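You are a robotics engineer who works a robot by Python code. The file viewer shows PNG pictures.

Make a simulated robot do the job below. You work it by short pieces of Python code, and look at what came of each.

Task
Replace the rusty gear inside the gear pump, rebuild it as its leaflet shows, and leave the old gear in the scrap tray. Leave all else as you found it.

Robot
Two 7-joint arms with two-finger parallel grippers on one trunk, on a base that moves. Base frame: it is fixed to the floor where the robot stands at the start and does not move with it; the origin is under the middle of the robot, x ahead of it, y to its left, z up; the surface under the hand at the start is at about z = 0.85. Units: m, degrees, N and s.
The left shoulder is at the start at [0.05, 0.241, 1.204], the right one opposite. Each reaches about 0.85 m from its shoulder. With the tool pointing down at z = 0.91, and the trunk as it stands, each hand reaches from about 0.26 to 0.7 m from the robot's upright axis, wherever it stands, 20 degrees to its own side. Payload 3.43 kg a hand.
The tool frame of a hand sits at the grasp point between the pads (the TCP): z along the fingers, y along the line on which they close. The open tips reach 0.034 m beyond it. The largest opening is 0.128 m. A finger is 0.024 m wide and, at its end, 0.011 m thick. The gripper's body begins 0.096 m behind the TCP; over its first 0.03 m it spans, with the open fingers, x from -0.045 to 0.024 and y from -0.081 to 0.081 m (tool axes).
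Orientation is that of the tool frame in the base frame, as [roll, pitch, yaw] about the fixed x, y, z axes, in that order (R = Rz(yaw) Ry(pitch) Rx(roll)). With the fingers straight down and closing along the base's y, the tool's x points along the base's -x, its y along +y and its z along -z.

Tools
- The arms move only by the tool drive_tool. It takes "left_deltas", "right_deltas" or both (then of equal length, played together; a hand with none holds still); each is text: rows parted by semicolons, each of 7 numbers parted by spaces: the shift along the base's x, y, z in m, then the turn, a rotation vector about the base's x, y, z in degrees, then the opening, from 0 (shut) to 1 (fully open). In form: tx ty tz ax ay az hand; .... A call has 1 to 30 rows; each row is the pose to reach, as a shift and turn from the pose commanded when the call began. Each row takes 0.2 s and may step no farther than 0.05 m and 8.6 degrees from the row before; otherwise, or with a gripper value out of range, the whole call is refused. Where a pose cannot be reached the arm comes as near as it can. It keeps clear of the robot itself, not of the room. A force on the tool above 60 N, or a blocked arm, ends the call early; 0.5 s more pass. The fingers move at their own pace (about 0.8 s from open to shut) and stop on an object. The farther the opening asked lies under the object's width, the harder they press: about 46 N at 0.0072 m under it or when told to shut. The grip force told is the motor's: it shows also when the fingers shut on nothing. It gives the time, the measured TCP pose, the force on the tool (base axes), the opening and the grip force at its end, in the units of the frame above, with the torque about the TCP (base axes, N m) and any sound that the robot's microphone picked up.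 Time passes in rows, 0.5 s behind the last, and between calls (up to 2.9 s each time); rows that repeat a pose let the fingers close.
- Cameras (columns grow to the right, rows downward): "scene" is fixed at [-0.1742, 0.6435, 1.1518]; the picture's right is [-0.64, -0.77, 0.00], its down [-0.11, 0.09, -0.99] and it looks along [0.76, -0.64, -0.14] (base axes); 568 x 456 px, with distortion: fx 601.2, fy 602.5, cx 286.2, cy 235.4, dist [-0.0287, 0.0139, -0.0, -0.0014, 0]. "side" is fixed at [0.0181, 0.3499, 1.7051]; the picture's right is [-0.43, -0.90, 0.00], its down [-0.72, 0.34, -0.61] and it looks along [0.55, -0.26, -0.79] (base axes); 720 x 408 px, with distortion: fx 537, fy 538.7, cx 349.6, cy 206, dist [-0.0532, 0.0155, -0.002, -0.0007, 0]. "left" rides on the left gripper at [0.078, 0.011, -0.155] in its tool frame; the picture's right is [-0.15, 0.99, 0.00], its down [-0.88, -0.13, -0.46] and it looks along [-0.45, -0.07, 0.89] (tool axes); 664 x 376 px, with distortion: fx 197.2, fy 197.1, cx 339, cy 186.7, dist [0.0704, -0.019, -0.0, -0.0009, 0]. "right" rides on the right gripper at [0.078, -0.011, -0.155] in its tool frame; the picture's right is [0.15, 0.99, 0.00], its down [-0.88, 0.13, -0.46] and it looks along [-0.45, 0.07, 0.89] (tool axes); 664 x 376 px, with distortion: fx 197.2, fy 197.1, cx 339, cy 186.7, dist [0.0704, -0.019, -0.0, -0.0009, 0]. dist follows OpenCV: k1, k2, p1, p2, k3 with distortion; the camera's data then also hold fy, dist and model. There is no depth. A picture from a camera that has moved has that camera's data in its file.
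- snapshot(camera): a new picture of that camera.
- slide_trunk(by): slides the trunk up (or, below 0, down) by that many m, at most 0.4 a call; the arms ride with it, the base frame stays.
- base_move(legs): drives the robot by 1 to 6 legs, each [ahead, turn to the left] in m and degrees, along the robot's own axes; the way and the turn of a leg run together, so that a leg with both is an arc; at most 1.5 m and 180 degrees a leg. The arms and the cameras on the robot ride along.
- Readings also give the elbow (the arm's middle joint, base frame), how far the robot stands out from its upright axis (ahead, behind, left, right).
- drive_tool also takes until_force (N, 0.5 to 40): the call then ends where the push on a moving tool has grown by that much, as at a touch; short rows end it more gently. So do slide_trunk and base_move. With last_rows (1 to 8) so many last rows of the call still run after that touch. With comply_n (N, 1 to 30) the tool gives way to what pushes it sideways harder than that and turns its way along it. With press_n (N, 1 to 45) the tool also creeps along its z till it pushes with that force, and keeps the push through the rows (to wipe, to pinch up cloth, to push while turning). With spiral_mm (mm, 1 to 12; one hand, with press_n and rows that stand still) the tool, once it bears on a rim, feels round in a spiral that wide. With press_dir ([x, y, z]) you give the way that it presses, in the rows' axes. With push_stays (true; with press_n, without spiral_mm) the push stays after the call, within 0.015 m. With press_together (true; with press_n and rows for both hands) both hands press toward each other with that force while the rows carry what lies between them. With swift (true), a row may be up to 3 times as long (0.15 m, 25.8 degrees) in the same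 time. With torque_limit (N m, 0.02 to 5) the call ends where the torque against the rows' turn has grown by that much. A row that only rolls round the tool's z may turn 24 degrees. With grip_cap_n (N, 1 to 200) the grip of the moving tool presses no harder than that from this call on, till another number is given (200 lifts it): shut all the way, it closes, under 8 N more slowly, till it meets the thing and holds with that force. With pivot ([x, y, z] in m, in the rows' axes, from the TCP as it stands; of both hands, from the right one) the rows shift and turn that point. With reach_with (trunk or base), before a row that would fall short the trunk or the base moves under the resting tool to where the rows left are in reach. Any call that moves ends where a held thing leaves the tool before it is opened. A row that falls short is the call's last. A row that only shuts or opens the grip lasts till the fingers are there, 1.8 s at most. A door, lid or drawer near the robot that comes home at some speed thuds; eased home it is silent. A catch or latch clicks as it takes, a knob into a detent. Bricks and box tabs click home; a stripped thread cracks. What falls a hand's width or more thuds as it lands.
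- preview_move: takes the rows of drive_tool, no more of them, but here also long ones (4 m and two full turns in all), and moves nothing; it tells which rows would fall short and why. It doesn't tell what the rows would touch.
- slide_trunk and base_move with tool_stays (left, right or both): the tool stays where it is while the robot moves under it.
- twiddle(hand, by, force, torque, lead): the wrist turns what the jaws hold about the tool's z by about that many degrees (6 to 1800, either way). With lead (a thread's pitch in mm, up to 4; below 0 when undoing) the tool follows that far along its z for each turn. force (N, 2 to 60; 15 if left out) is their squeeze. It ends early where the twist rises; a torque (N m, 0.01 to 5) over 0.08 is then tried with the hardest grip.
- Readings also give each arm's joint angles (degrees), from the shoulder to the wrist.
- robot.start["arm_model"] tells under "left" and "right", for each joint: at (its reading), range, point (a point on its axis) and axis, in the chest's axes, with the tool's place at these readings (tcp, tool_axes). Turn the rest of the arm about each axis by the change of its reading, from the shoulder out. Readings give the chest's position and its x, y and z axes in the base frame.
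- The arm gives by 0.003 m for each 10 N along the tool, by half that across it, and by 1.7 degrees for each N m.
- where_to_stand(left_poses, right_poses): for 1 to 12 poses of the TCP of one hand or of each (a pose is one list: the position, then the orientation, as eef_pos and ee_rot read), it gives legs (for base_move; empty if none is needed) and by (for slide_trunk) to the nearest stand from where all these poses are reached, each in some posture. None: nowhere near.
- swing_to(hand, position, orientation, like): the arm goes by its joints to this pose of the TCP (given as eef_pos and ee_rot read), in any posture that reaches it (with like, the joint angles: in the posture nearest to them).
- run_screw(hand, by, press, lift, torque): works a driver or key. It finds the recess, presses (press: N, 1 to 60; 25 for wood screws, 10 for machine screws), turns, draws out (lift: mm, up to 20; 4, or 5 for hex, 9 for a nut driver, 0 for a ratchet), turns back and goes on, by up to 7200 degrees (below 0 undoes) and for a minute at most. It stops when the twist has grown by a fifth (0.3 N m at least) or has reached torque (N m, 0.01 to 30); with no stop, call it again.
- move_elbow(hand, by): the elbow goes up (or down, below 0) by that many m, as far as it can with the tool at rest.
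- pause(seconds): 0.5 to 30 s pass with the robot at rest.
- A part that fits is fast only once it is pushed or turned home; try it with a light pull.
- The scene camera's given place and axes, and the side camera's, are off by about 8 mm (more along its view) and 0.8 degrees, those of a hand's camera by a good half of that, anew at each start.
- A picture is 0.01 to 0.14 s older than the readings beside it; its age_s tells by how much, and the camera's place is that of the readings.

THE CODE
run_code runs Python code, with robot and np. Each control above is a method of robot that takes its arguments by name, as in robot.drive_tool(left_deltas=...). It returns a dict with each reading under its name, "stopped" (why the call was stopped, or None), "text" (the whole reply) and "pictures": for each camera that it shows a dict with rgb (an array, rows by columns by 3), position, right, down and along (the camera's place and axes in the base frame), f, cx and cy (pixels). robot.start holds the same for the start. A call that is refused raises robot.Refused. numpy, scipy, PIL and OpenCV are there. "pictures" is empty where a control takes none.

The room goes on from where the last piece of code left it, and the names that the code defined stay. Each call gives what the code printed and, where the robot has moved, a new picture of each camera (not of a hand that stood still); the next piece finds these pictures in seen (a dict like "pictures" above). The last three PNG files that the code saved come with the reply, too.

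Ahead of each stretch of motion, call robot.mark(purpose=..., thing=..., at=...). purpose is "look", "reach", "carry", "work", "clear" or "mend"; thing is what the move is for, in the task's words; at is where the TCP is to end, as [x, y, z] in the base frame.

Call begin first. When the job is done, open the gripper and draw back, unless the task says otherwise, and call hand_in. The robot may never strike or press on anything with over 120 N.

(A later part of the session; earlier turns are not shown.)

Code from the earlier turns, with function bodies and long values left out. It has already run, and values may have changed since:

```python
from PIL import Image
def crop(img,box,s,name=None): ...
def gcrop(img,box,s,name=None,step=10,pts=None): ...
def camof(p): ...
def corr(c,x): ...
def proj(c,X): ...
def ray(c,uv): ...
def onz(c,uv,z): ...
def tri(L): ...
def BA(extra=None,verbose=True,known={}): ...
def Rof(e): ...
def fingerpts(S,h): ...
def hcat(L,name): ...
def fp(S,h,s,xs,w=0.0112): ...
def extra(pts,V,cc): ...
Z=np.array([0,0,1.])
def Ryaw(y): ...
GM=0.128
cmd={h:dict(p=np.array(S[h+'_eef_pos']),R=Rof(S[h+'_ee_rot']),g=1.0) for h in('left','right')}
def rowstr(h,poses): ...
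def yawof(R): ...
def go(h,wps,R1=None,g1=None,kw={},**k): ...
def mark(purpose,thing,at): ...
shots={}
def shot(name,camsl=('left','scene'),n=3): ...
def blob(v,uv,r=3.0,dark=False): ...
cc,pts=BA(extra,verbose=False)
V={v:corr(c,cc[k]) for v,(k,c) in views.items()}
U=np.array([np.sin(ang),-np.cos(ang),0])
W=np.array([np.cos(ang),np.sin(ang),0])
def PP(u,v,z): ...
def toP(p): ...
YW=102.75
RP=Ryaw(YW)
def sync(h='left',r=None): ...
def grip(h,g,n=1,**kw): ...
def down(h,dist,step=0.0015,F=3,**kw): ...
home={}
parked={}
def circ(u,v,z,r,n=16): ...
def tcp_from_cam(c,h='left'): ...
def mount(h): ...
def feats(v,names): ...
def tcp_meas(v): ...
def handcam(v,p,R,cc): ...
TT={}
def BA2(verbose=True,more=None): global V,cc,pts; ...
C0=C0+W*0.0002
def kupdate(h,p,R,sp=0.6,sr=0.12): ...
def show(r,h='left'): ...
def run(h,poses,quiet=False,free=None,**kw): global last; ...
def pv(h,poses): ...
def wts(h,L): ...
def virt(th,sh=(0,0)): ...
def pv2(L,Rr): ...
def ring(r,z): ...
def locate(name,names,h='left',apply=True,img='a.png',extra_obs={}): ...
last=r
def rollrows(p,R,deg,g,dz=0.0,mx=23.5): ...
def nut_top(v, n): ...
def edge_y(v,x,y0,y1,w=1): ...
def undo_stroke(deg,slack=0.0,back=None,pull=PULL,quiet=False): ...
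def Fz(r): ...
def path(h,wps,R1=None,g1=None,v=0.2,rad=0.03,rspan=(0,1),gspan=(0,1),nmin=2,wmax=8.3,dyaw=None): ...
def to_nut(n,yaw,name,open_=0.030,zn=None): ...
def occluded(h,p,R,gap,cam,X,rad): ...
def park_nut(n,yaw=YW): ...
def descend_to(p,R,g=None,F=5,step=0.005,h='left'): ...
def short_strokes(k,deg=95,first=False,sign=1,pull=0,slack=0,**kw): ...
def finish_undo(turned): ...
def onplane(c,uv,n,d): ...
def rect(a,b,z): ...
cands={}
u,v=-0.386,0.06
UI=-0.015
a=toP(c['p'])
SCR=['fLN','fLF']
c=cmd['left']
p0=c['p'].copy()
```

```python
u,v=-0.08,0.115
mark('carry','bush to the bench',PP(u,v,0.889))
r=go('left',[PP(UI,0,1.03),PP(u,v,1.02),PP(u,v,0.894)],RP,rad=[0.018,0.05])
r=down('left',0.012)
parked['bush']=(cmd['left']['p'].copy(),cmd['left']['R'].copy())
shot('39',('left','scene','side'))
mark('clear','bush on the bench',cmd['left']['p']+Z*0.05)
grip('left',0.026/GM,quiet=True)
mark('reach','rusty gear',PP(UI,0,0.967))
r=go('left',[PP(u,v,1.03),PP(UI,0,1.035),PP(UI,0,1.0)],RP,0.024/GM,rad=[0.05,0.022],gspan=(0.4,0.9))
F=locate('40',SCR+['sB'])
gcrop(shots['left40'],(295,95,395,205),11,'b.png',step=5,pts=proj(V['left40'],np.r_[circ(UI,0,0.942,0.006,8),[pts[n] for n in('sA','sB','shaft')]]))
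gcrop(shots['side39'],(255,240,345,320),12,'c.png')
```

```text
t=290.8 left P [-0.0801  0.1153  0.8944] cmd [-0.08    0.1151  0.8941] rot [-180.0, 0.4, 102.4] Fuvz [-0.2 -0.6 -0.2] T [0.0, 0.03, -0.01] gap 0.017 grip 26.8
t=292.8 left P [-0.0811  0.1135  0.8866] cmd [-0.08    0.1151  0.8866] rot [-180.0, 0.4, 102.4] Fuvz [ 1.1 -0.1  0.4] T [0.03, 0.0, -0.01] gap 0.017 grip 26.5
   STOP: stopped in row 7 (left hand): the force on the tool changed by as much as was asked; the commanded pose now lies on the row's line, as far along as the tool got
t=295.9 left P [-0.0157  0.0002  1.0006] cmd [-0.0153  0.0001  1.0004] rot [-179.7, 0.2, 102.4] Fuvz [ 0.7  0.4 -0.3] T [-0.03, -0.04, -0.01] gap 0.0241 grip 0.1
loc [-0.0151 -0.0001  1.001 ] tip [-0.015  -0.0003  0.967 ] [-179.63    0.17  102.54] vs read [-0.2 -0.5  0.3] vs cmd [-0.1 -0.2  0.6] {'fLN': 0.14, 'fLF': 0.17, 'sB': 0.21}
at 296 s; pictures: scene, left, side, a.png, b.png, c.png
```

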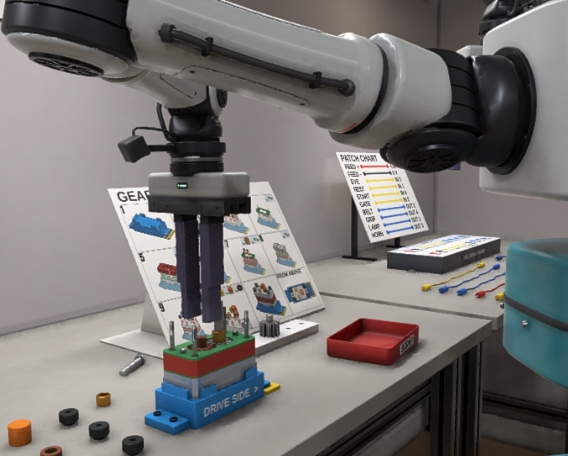

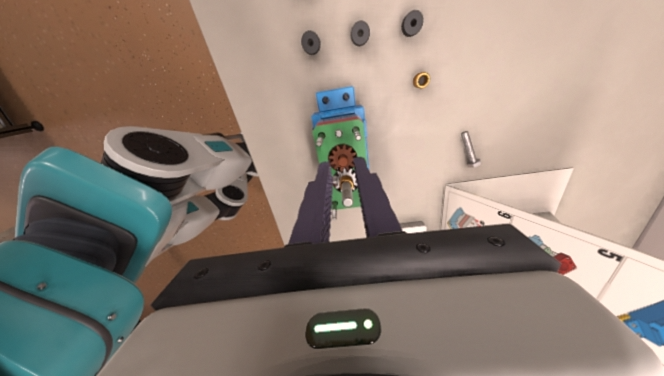

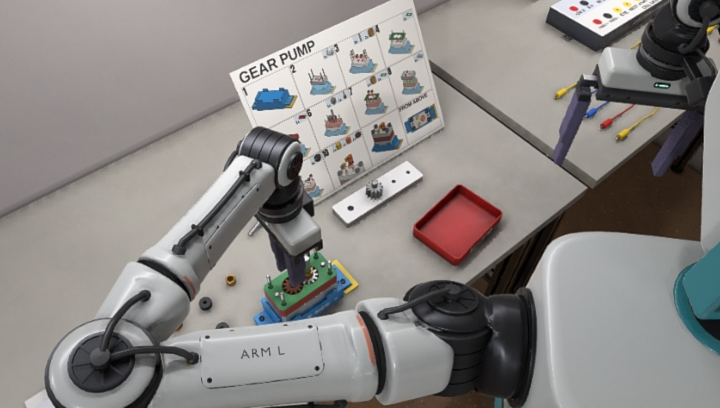

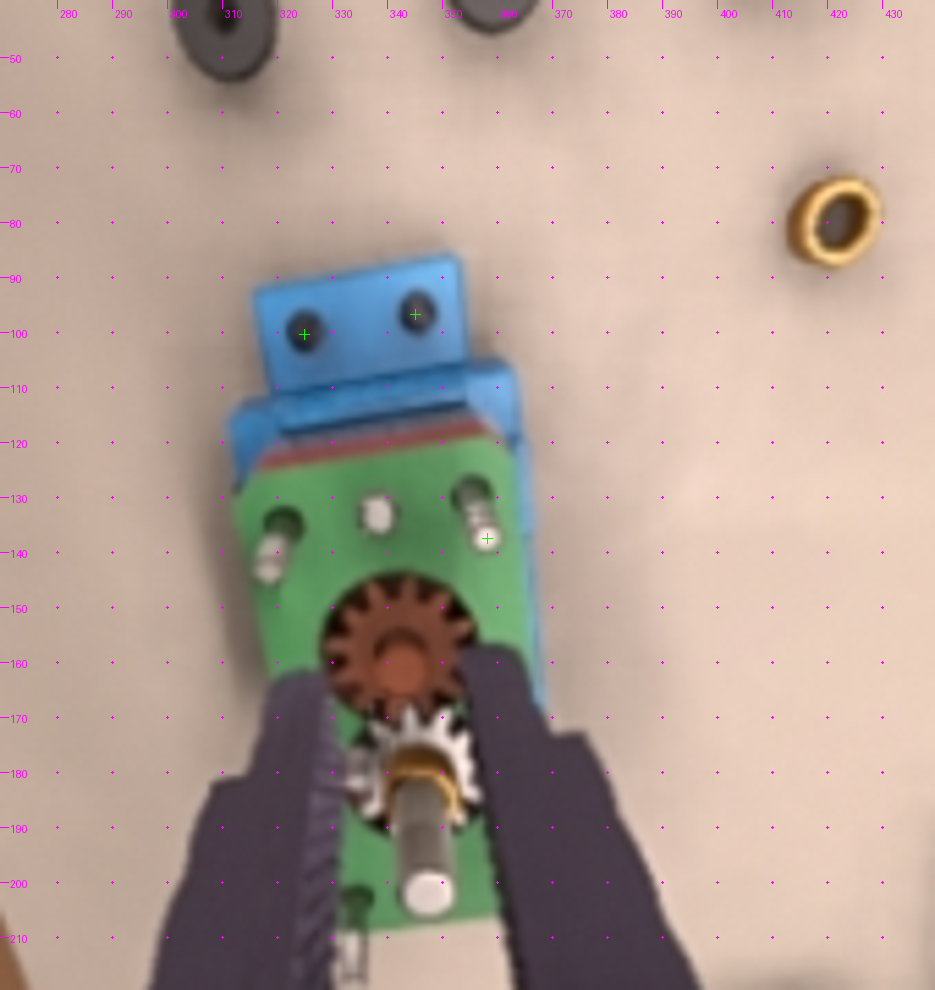

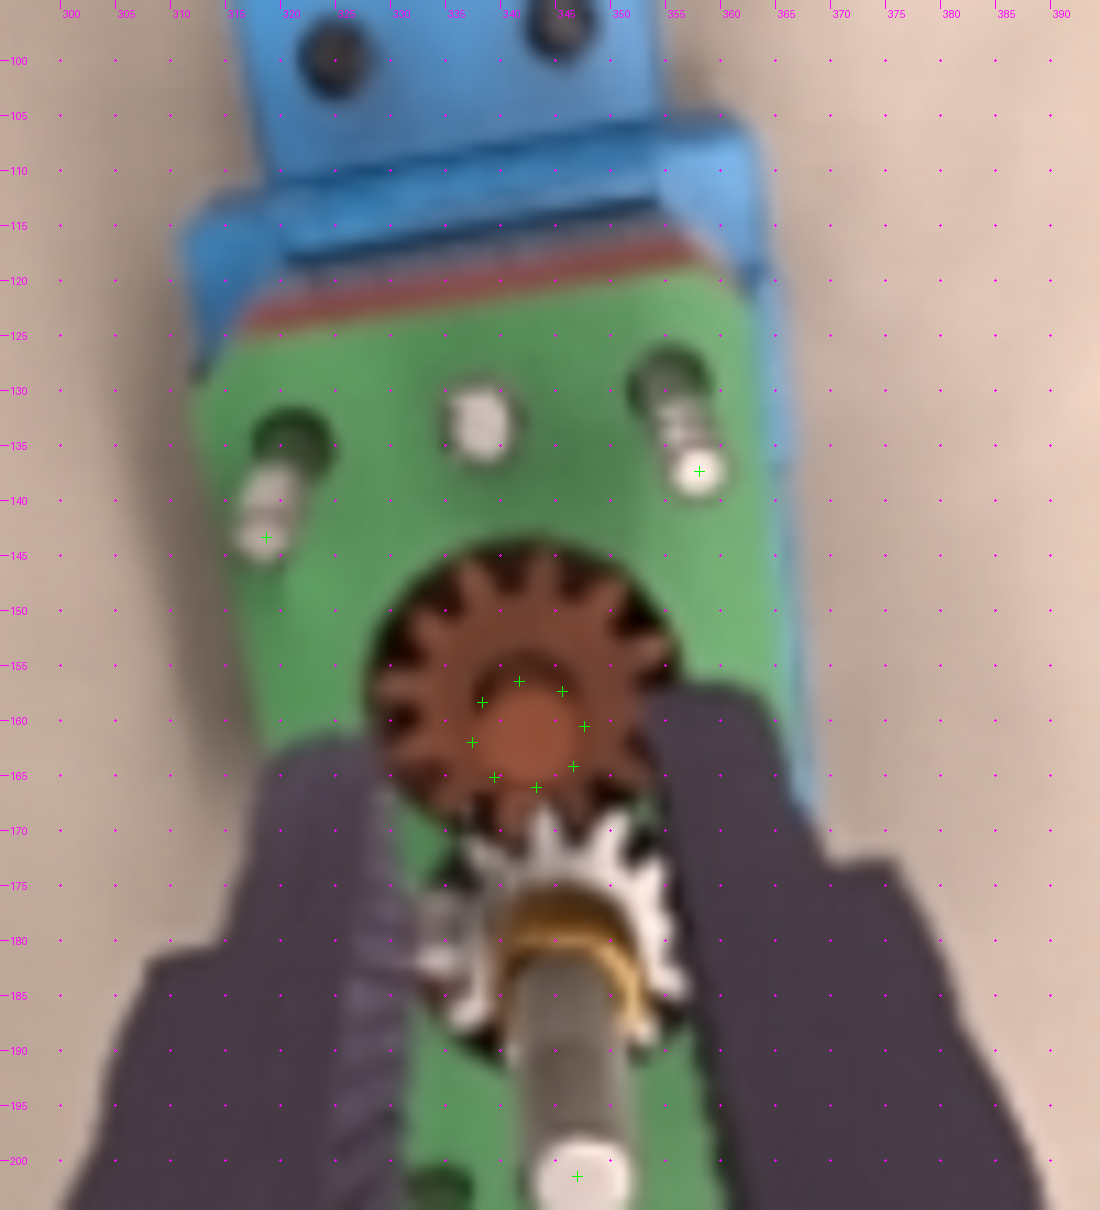

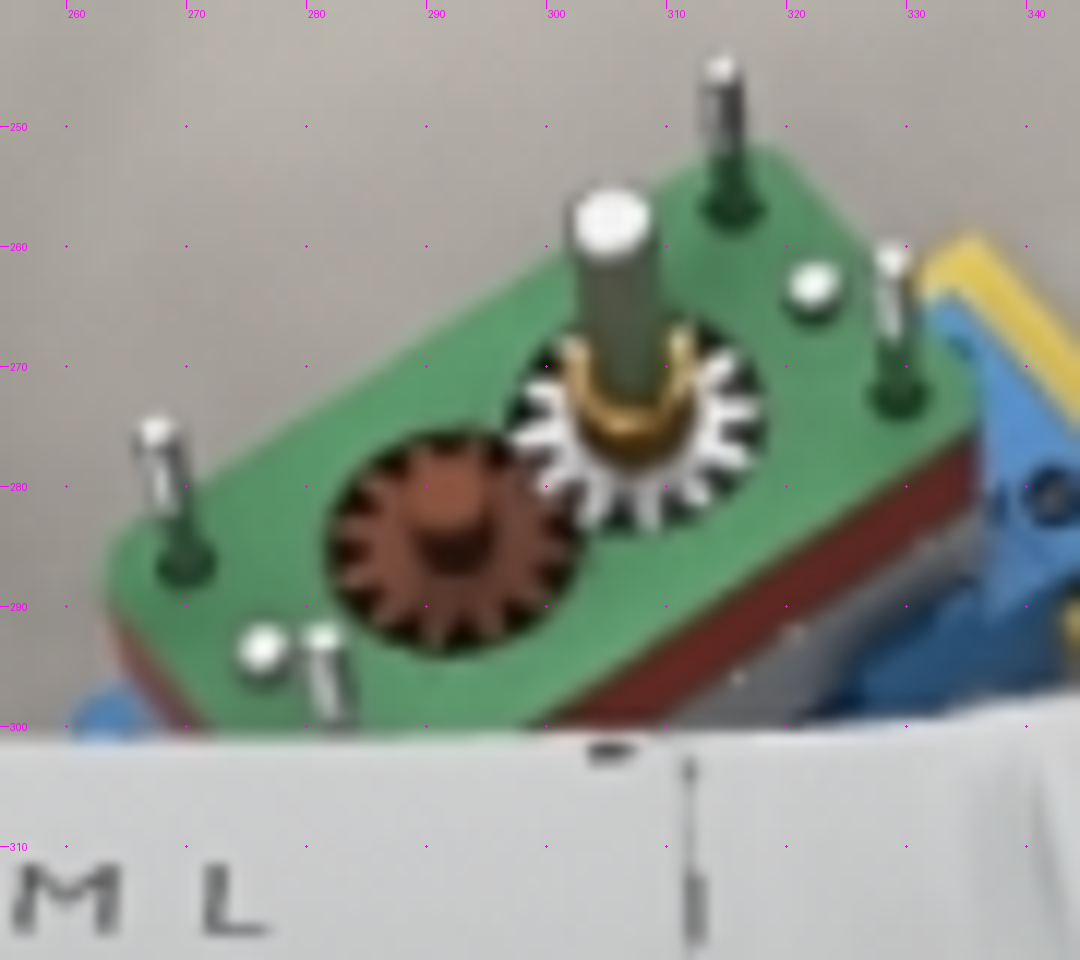

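```python
from scipy.ndimage import map_coordinates
def rectify(v,u0,v0,z,half=0.022,n=440,cam=None):
    cam=cam or V[v]; a=np.linspace(-half,half,n); uu,ww=np.meshgrid(a,-a)
    X=C0+U*(u0+uu.ravel())[:,None]+W*(v0+ww.ravel())[:,None]+Z*z; q=proj(cam,X)
    return np.stack([map_coordinates(shots[v][:,:,k].astype(float),[q[:,1],q[:,0]],order=3).reshape(n,n) for k in range(3)],2).clip(0,255).astype(np.uint8)
def phase(v,u0,v0,z,rr=(0.0135,0.0145,0.0155),arc=(0,360),cam=None,ch=0):
    cam=cam or V[v]; th=np.radians(np.arange(arc[0],arc[1],1.0)); g=0
    for r_ in rr:
        X=C0+U*(u0+r_*np.cos(th))[:,None]+W*(v0+r_*np.sin(th))[:,None]+Z*z; q=proj(cam,X)
        g=g+map_coordinates(shots[v][:,:,ch].astype(float),[q[:,1],q[:,0]],order=3)
    from scipy.ndimage import uniform_filter1d
    g=g-uniform_filter1d(g,30,mode='nearest'); c_=(g*np.exp(12j*th)).sum()
    return round(float(np.degrees(np.angle(c_))/12%30),1), round(float(abs(c_)/np.sqrt((g*g).sum()*len(g)/2)),2)
for v_ in('left40','left35','side39'):
    print(v_,'idler',phase(v_,UI,0,0.929,arc=(90,270)),'drive',phase(v_,0.015,0,0.929,arc=(120,240)),phase(v_,0.015,0,0.929,arc=(210,360)))
hcat([Image.fromarray(rectify(v_,0,0,0.929,half=0.036,n=600)) for v_ in('left40','side39')],'b.png')
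r=descend_to(PP(UI,0,0.967),RP,step=0.006)
r=grip('left',0.0,grip_cap_n=200)
F=locate('41',SCR+['sB'],apply=False,img=None)
home['gear']=(cmd['left']['p'].copy(),cmd['left']['R'].copy(),TT['left41'])
mark('work','lift the rusty gear out of the housing',PP(UI,0,1.01))
c=cmd['left']; p0=c['p'].copy()
r=run('left',[(p0+Z*d,c['R'],0) for d in np.linspace(0.003,0.045,10)],until_force=12,free=False)
shot('42',('left','scene','side'))
hcat([gcrop(shots['left'+k],(310,135,380,205),9,step=10) for k in('41','42')],'a.png')
gcrop(shots['scene42'],(150,280,270,385),10,'c.png')
```

```text
left40 idler (14.5, 0.89) drive (0.9, 0.79) (4.0, 0.87)
left35 idler (15.8, 0.94) drive (29.8, 0.8) (4.4, 0.88)
side39 idler (13.1, 0.96) drive (29.2, 0.94) (2.4, 0.96)
t=298.2 left P [-0.0162 -0.0005  0.9657] cmd [-0.015  0.     0.967] rot [179.8, -0.1, 102.9] Fuvz [-0.6 -0.2  0.2] T [0.0, 0.01, 0.01] gap 0.0241 grip 0.1
   STOP: stopped in row 6 (left hand): the force on the tool changed by as much as was asked; the commanded pose now lies on the row's line, as far along as the tool got
t=299.0 left P [-0.0161 -0.0006  0.9658] cmd [-0.015  0.     0.967] rot [179.9, -0.1, 102.9] Fuvz [0.1 0.2 0.3] T [-0.02, 0.06, 0.01] gap 0.0109 grip 45.9
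loc [-0.015  -0.      0.9683] tip [-0.0151 -0.0001  0.9343] [-179.96   -0.24  102.99] vs read [ 0.6 -1.2  2.2] vs cmd [-0.  -0.   1.3] {'fLN': 0.22, 'fLF': 0.35, 'sB': 1.15}
t=301.5 left P [-0.0153 -0.0003  1.012 ] cmd [-0.015  0.     1.012] rot [179.8, -0.1, 102.9] Fuvz [-0.1  0.7 -2.2] T [-0.04, -0.02, -0.02] gap 0.0109 grip 46.0
at 301 s; pictures: scene, left, side, b.png, a.png, c.png
```

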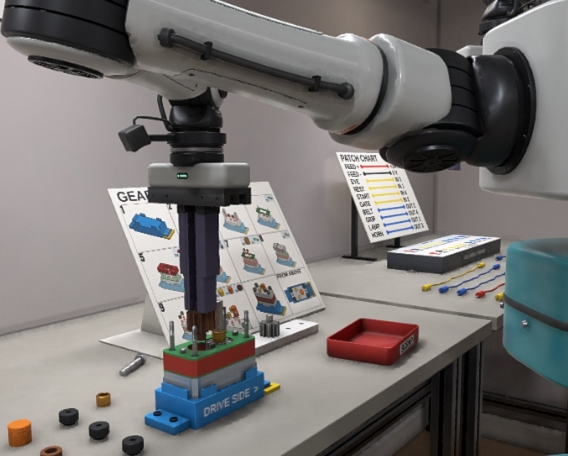

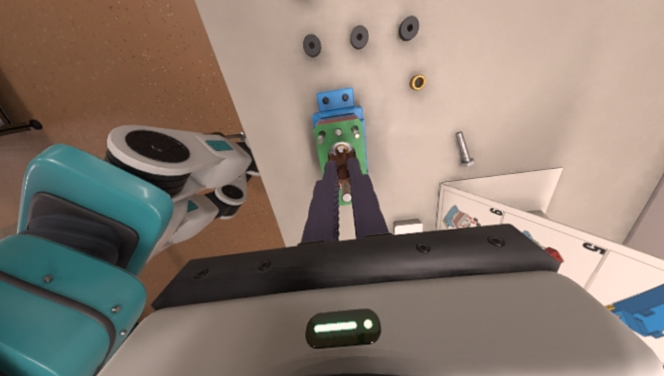

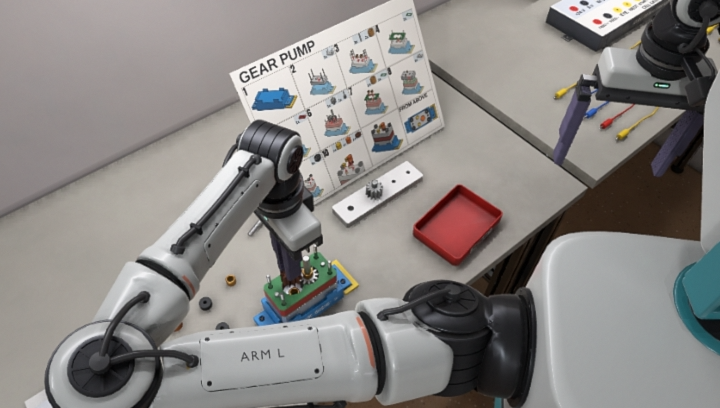

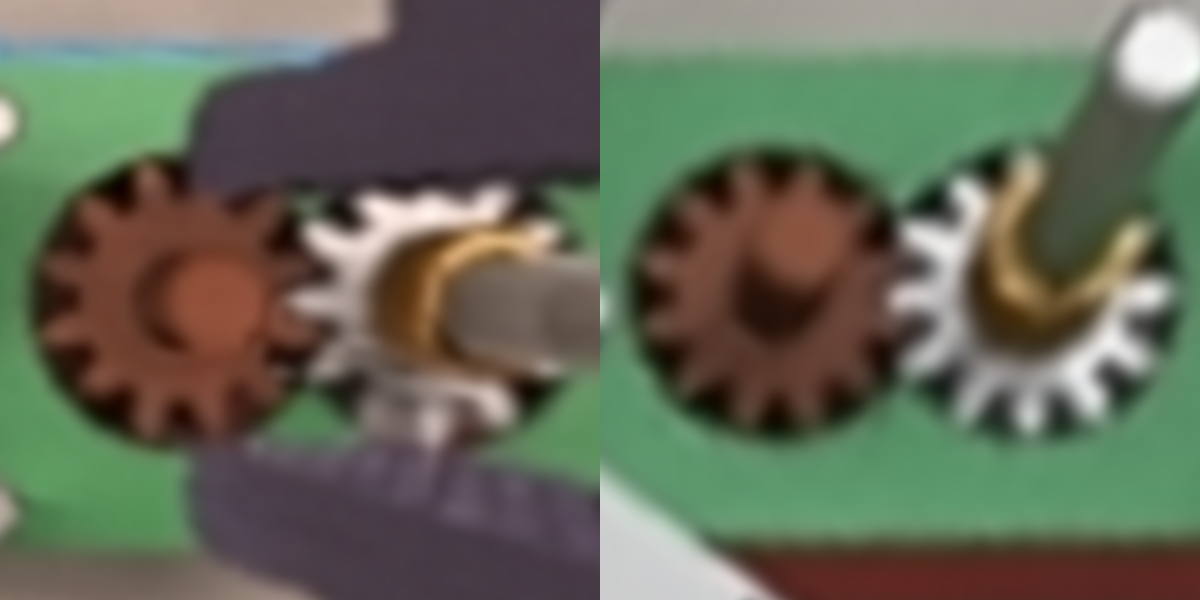

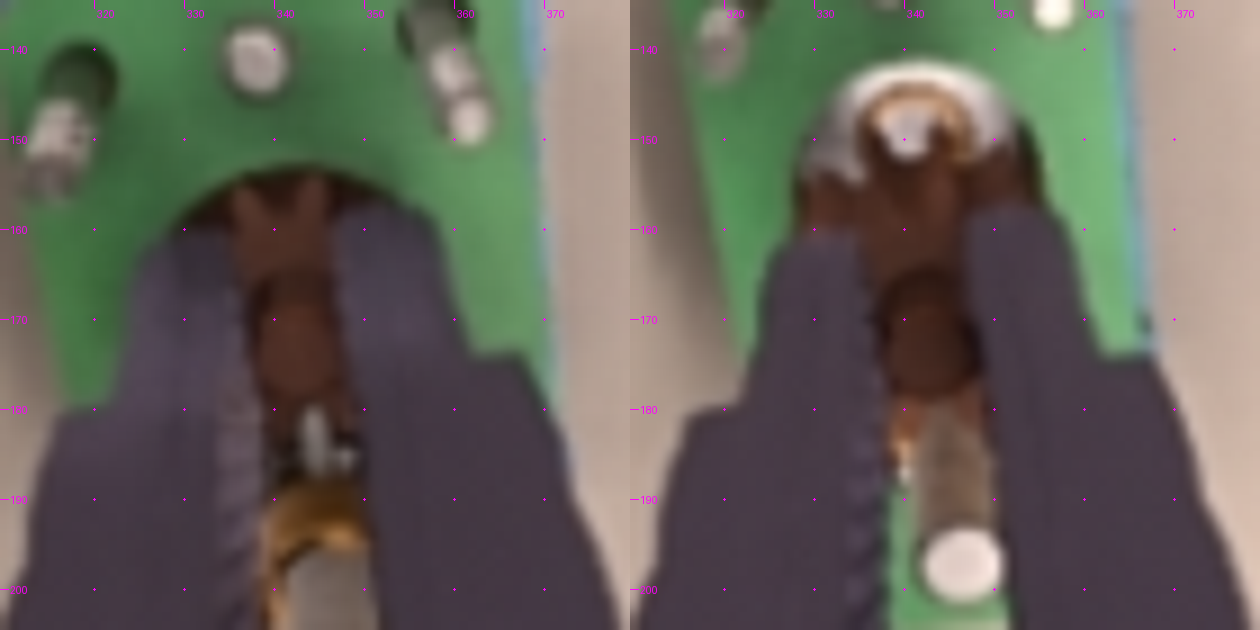

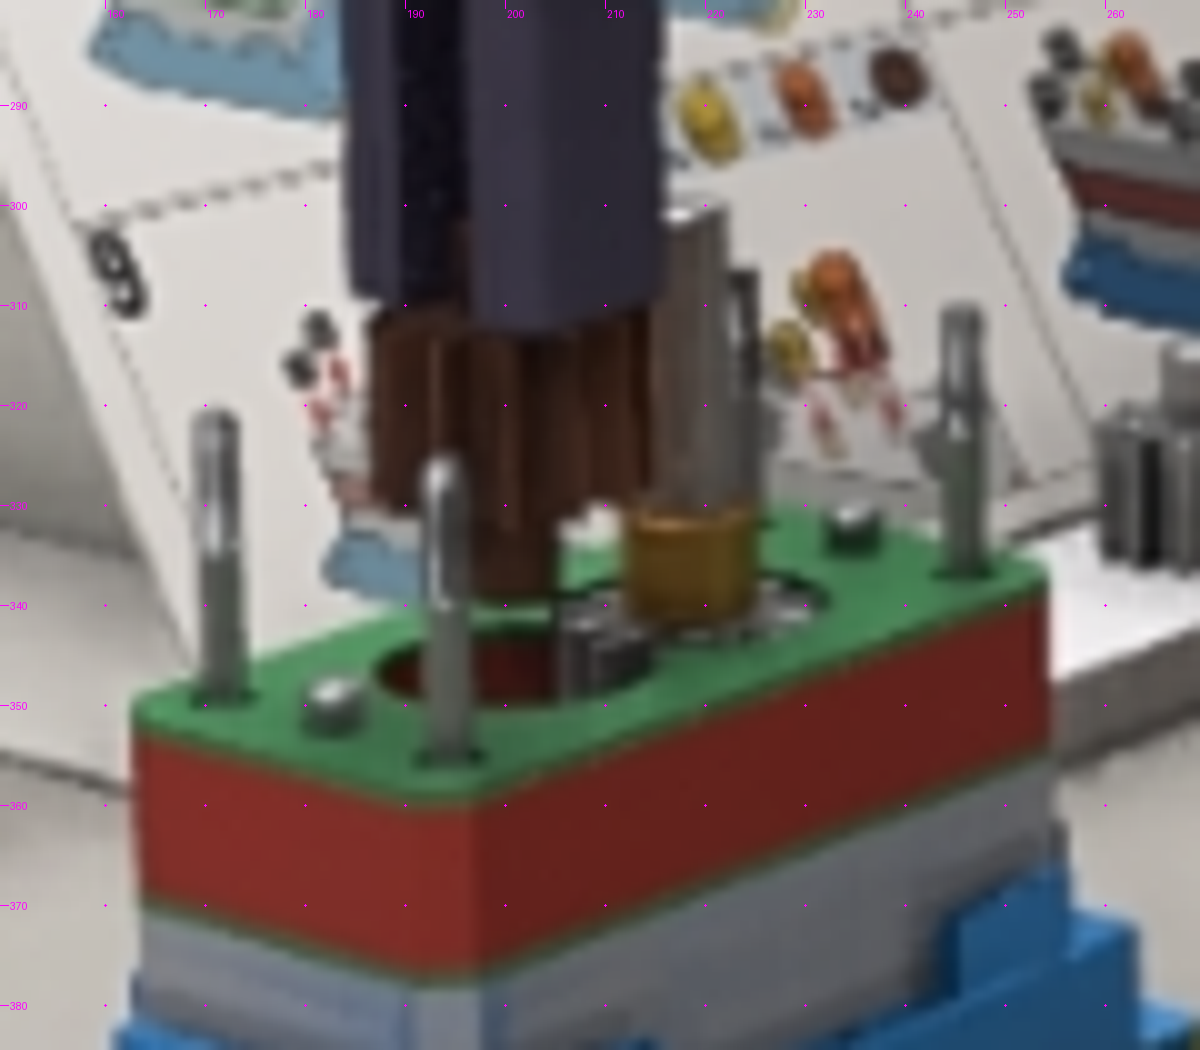

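```python
u,v=0.315,-0.046
rows=path('left',[PP(UI,0,1.082),PP(0.12,-0.02,1.07),PP(u,v,1.0),PP(u,v,0.936)],RP,rad=[0.022,0.06,0.04],v=0.2)
nxt=[(PP(u,v,0.92),RP,0),(PP(u,v,0.97),RP,0),(PP(0.2487,0.1064,0.98),RP,0),(PP(0.2487,0.1064,0.92),RP,0),(PP(0.2487,0.1064,1.02),RP,0),(PP(UI,0,1.07),RP,0)]
t=robot.preview_move(left_deltas=rowstr('left',rows+nxt))['text']; print(len(rows),t)
if t.startswith('every'):
    mark('carry','rusty gear to the scrap tray',PP(u,v,0.926))
    r=run('left',rows)
    r=down('left',0.018,F=4)
    print(last['left_joint angles'])
    shot('43',('left','scene','side'))
    gcrop(shots['scene43'],(310,280,430,375),9,'a.png')
```

```text
16 every row is in reach
t=304.9 left P [ 0.3158 -0.045   0.9337] cmd [ 0.3153 -0.0457  0.9345] rot [179.7, 0.0, 103.0] Fuvz [ 0.2 -0.1 -1.6] T [-0.02, 0.0, -0.02] gap 0.0109 grip 46.0
t=307.3 left P [ 0.315  -0.0461  0.924 ] cmd [ 0.3153 -0.0457  0.924 ] rot [179.7, 0.0, 103.0] Fuvz [ 0.2 -0.3  0.5] T [0.03, 0.02, 0.01] gap 0.0109 grip 46.3
   STOP: stopped in row 10 (left hand): the force on the tool changed by as much as was asked; the commanded pose now lies on the row's line, as far along as the tool got
[73.8, 45.6, -76.6, 107.8, 79.5, -95.1, 17.5]
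at 307 s; pictures: scene, left, side, a.png
```

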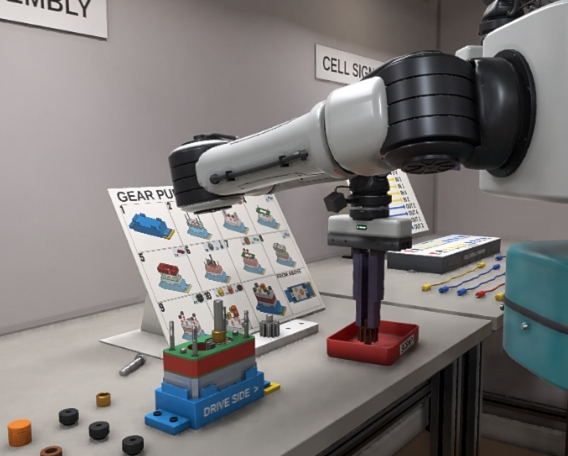

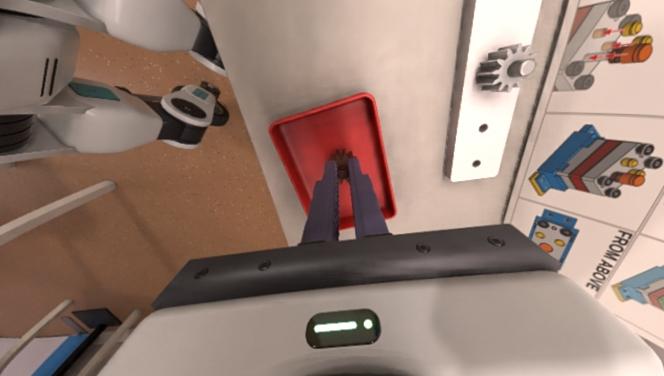

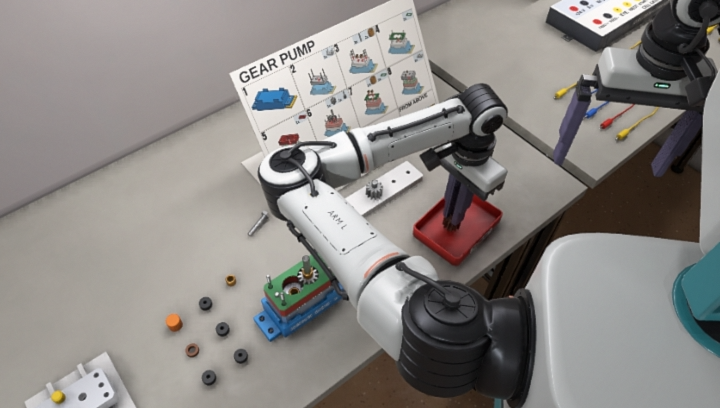

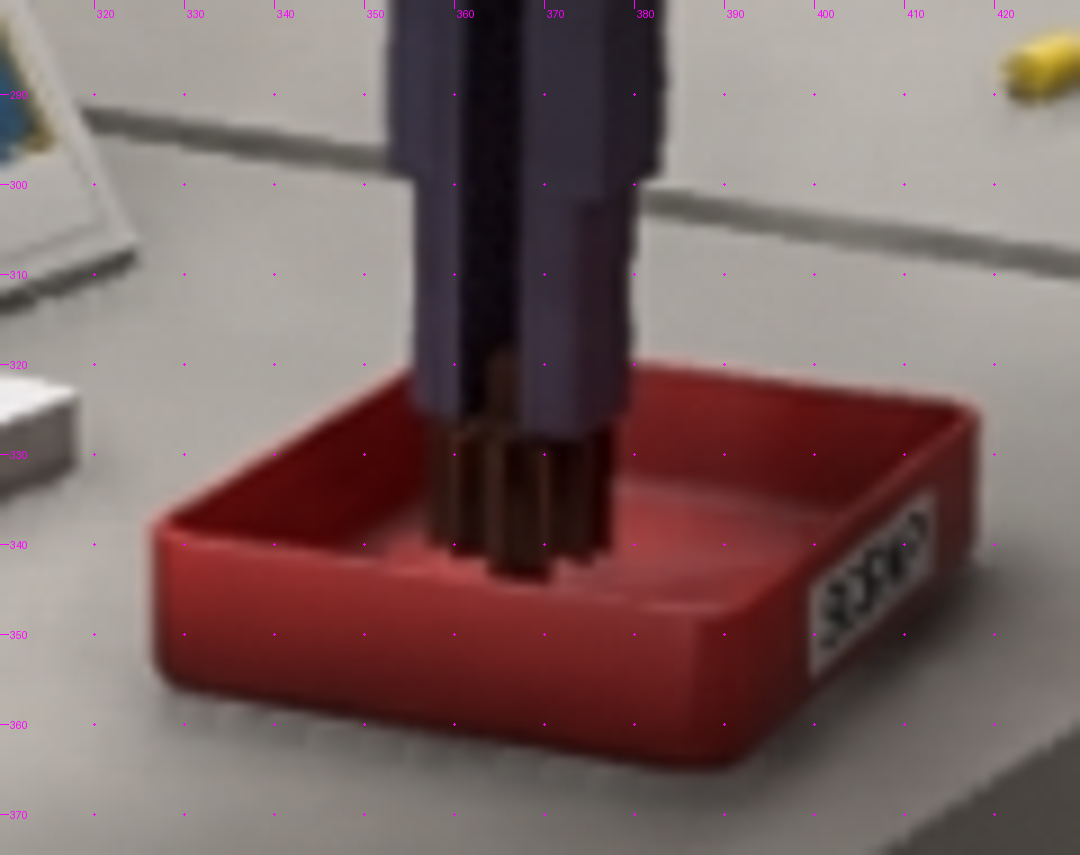

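```python
print(last['left_elbow'],toP(np.array(last['left_elbow'])))
p_,R_=tcp_meas('left43'); V['left43']=handcam('left43',(p_+cmd['left']['p'])/2,R_,cc)
gcrop(shots['left43'],(440,20,560,190),7,'a.png',pts=proj(V['left43'],np.array([pts[n] for n in('gtop','H3','H4')])))
im=Image.fromarray(shots['left43']).crop((500,0,664,300)).rotate(90,expand=True); im.resize((im.width*5,im.height*5),Image.BICUBIC).save('b.png')
hcat([Image.fromarray(rectify('side43',0,0,0.929,half=0.036,n=500)),Image.fromarray(rectify('side43',0.2487,0.1064,0.887,half=0.025,n=500)),Image.fromarray(rectify('left43',0.2487,0.1064,0.887,half=0.025,n=500))],'c.png')
print('drive',phase('side43',0.015,0,0.929,arc=(120,360)))
```

```text
[0.4745, 0.2196, 1.1395] [0.0228 0.0205 1.1395]
drive (0.7, 0.86)
at 307 s; pictures: a.png, b.png, c.png
```

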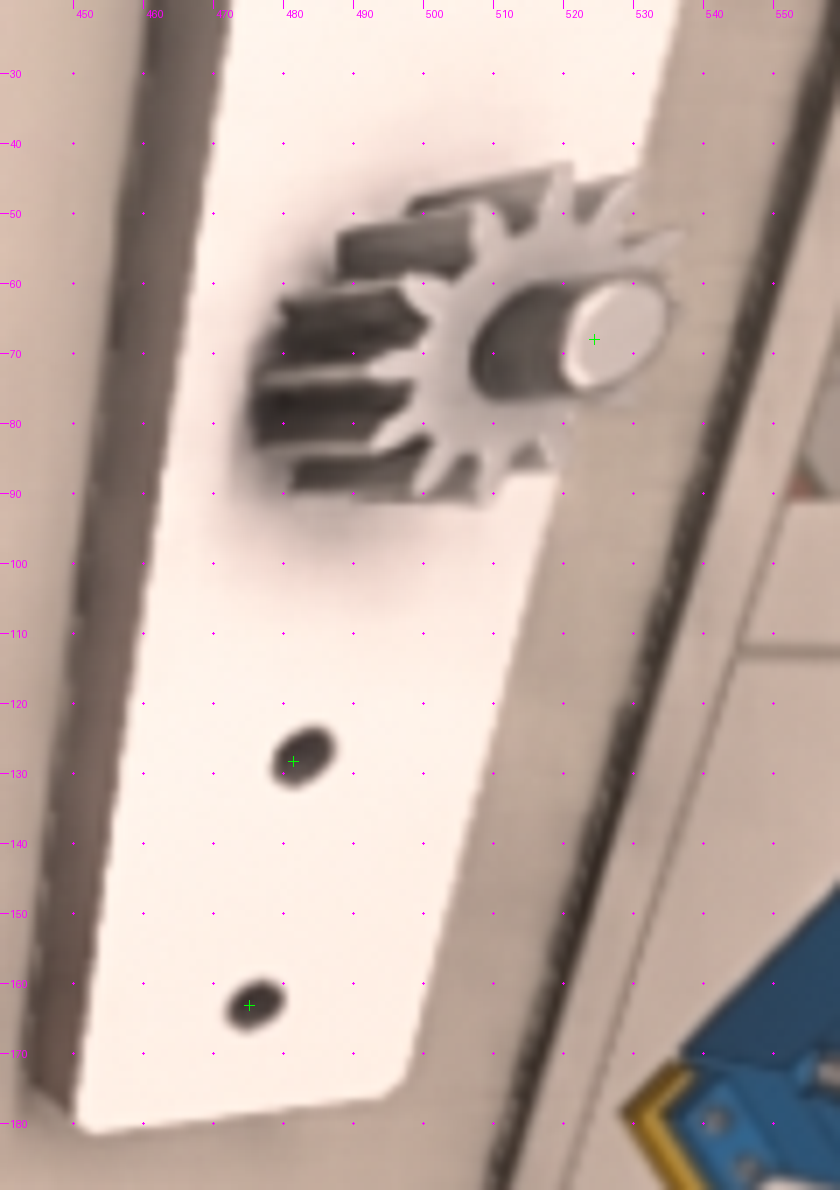

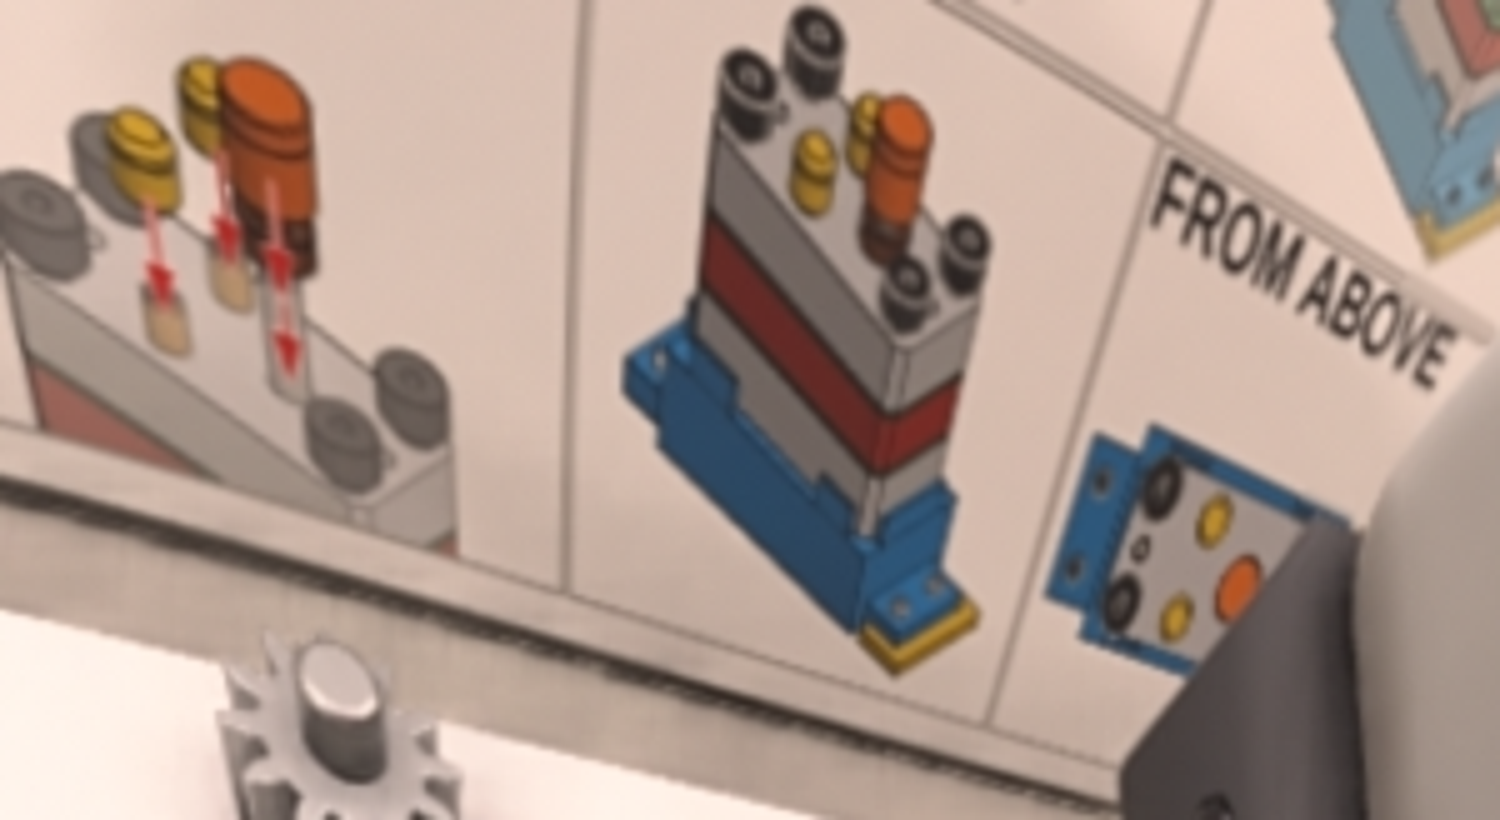

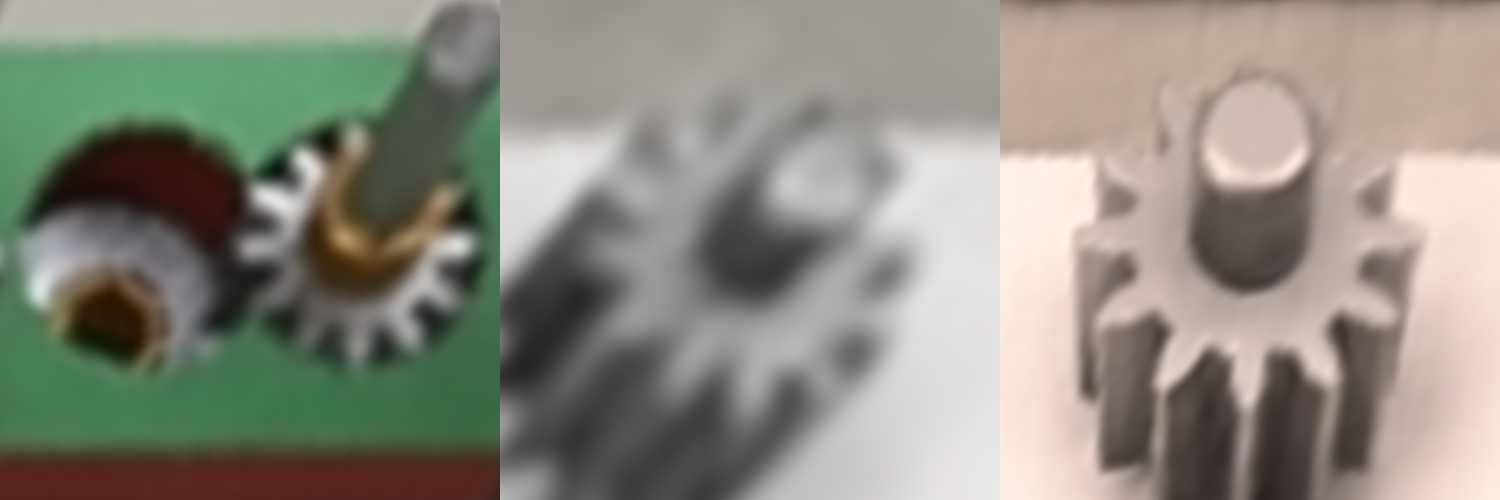

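```python
g3=tri([(V['left43'],(527.5,67.3)),(V['side0'],(374.3,181.8)),(V['scene0'],(269.0,314.2))]); print(toP(g3))
gu,gv,gz=toP(g3)
c=cmd['left']; a=toP(c['p'])
mark('clear','rusty gear in the scrap tray',c['p']+Z*0.04)
grip('left',0.026/GM,quiet=True)
mark('reach','new gear',PP(gu,gv,0.925))
r=go('left',[PP(a[0],a[1],0.985),PP(gu,gv,0.99),PP(gu,gv,0.958)],Ryaw(YW-14.5),0.026/GM,rad=[0.035,0.025],rspan=(0.25,0.9))
shot('44',('left','scene','side'))
p_,R_=tcp_meas('left44'); p44=(p_+cmd['left']['p'])/2; V['left44']=handcam('left44',p44,R_,cc)
print(toP(p_),toP(cmd['left']['p']))
gcrop(shots['left44'],(295,95,395,205),10,'a.png',step=5,pts=proj(V['left44'],np.r_[circ(gu,gv,gz,0.0055,8),[pts[n] for n in('H1','H3')]]))
Image.fromarray(rectify('left44',gu,gv,gz-0.013,half=0.025,n=600)).save('b.png')
gcrop(shots['scene44'],(240,270,430,375),7,'c.png')
```

```text
[0.2487 0.1067 0.8996]
t=310.3 left P [0.2479 0.1059 0.9578] cmd [0.2484 0.1064 0.9579] rot [-180.0, 0.0, 88.3] Fuvz [-0.1  0.6  0.8] T [0.0, -0.01, -0.04] gap 0.0261 grip 0.0
[0.2479 0.1064 0.9583] [0.2484 0.1064 0.9579]
at 310 s; pictures: scene, left, side, a.png, b.png, c.png
```

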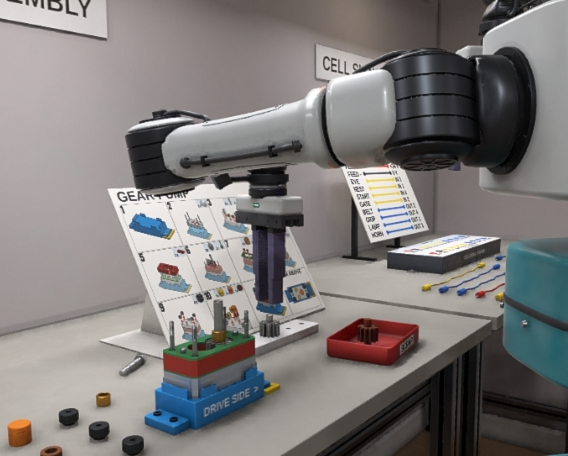

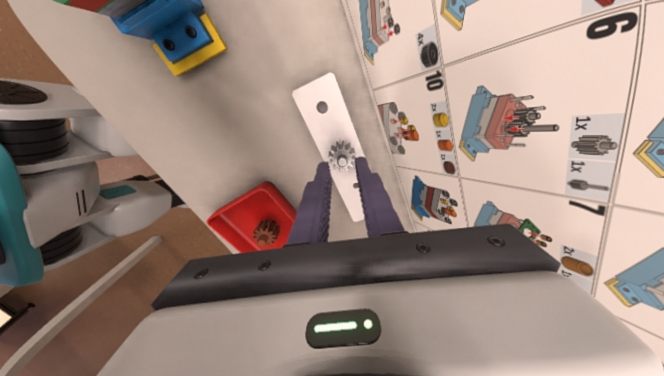

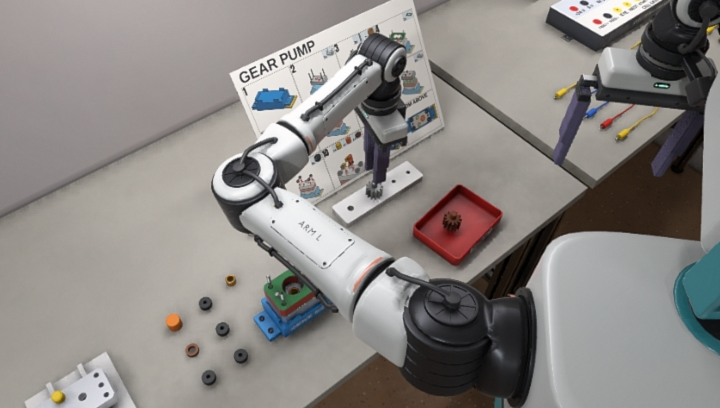

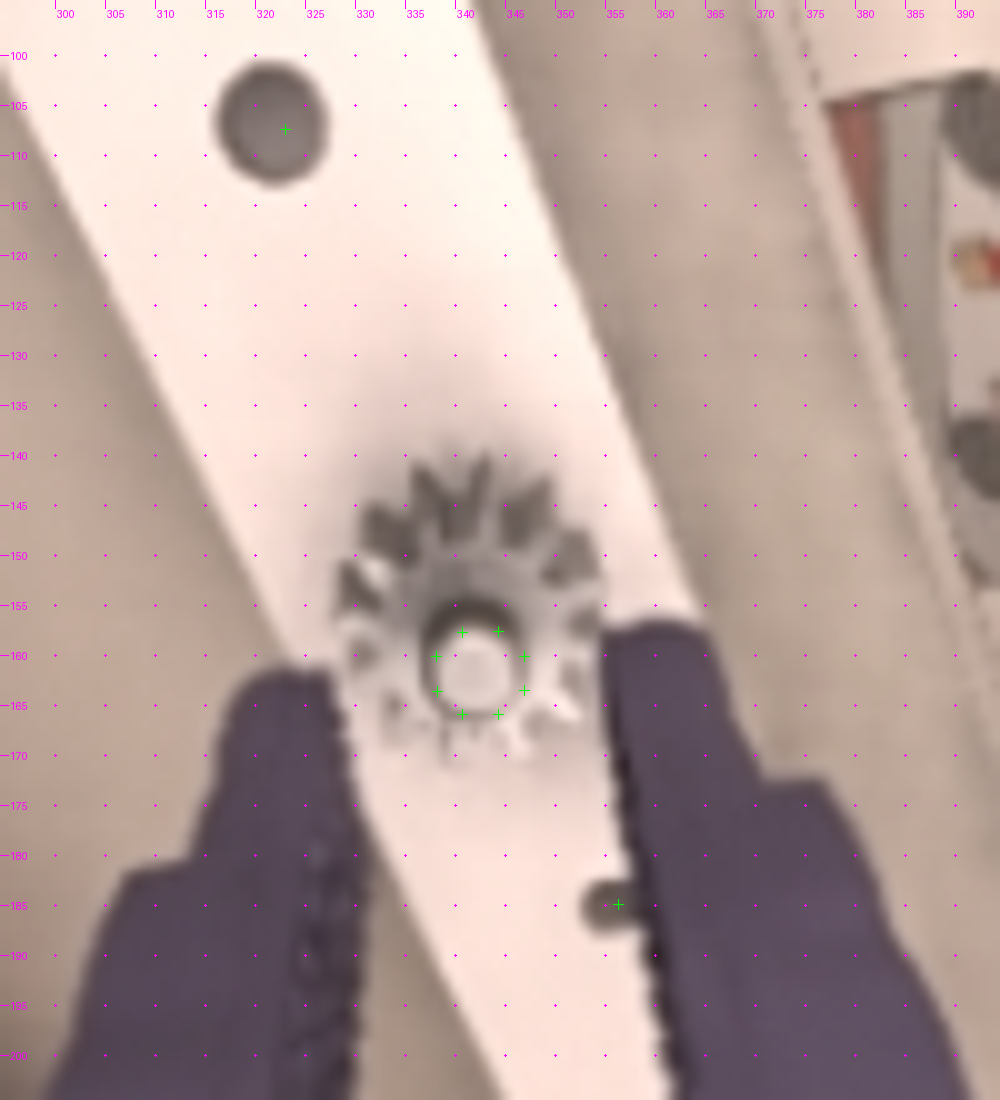

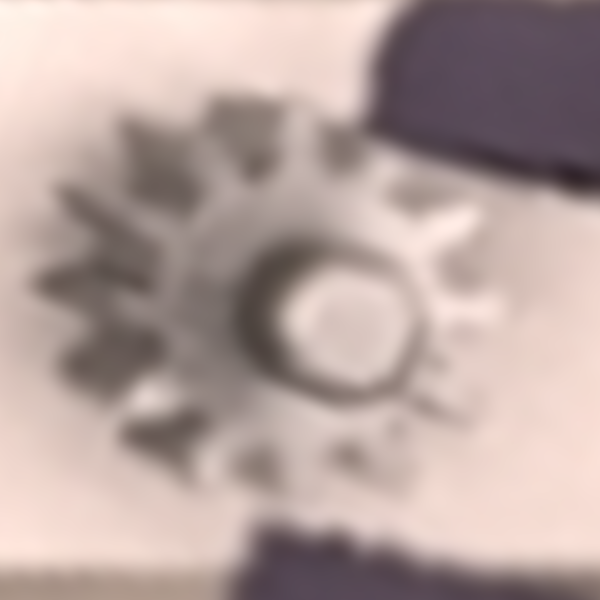

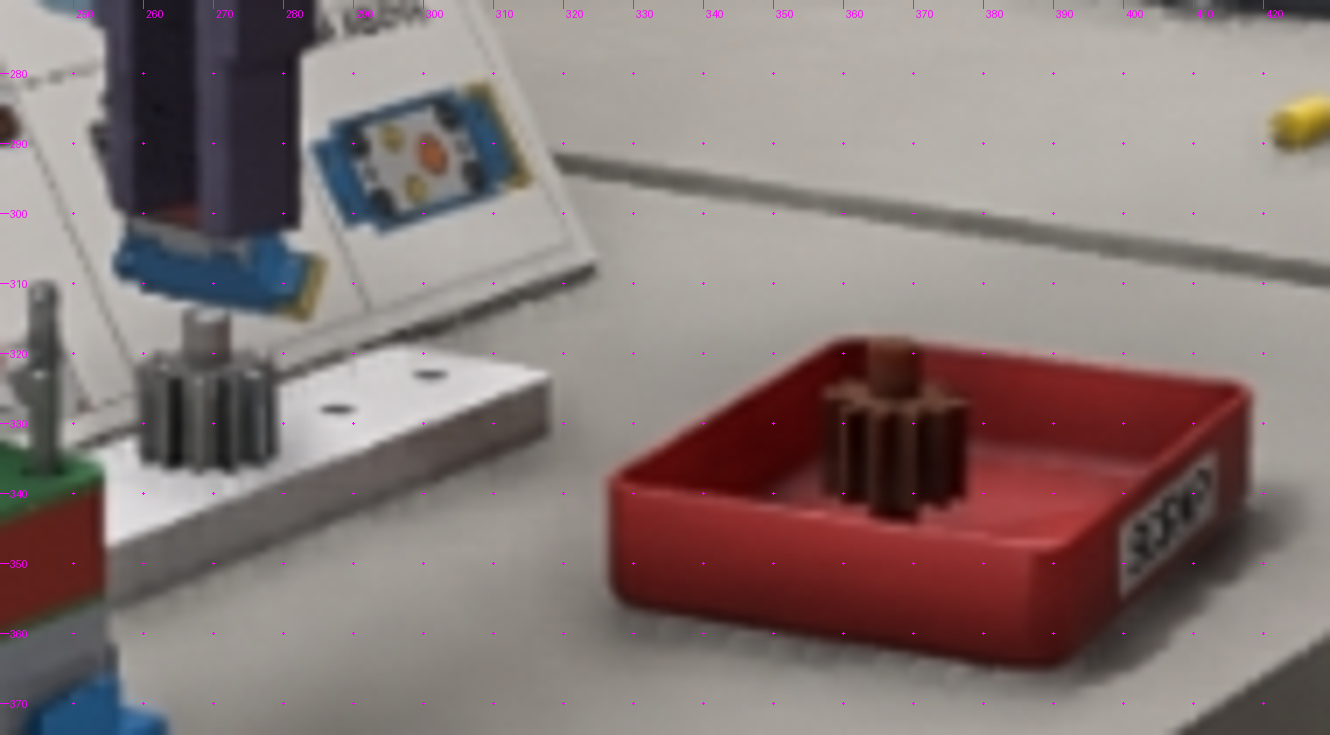

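```python
q=onz(V['left44'],(341.9,161.5),gz); dq=q-p44; print(toP(q),dq)
tg=cmd['left']['p']+dq; tg[2]=0.9245
print('phase',phase('left43',gu,gv+0.0015,0.887,arc=(180,360)),phase('left44',*toP(q)[:2],0.8866,rr=(0.013,0.014),arc=(0,360)))
r=descend_to(tg,Ryaw(YW-14.5),step=0.006)
shot('45')
r=grip('left',0.0)
shot('46')
mark('carry','new gear to the pump',PP(UI,0,0.967))
c=cmd['left']; p0=c['p'].copy()
r=run('left',[(p0+Z*d,c['R'],0) for d in np.linspace(0.004,0.02,5)],until_force=10,free=False)
shot('47')
hcat([gcrop(shots['left'+k],(320,140,366,195),8,step=5) for k in('45','46','47','42')],'a.png')
gcrop(shots['scene47'],(240,280,320,350),10,'b.png')
```

```text
[0.2479 0.1061 0.8996] [-0.0003  0.0001 -0.0585]
phase (29.7, 0.91) (0.6, 0.69)
t=312.0 left P [0.2479 0.1061 0.9242] cmd [0.2481 0.1061 0.9244] rot [-180.0, 0.0, 88.3] Fuvz [ 1.  -0.5 -0.8] T [0.0, 0.0, -0.03] gap 0.0261 grip 0.0
t=312.8 left P [0.2478 0.1062 0.9243] cmd [0.2481 0.1061 0.9244] rot [-180.0, 0.0, 88.3] Fuvz [-0.2  0.1  0.5] T [0.01, -0.01, 0.01] gap 0.0108 grip 45.9
t=314.3 left P [0.2481 0.1057 0.9455] cmd [0.2481 0.1061 0.9444] rot [-180.0, 0.0, 88.3] Fuvz [-0.7  0.6 -1.3] T [-0.04, 0.02, 0.01] gap 0.0108 grip 46.0
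at 314 s; pictures: scene, left, side, a.png, b.png
```

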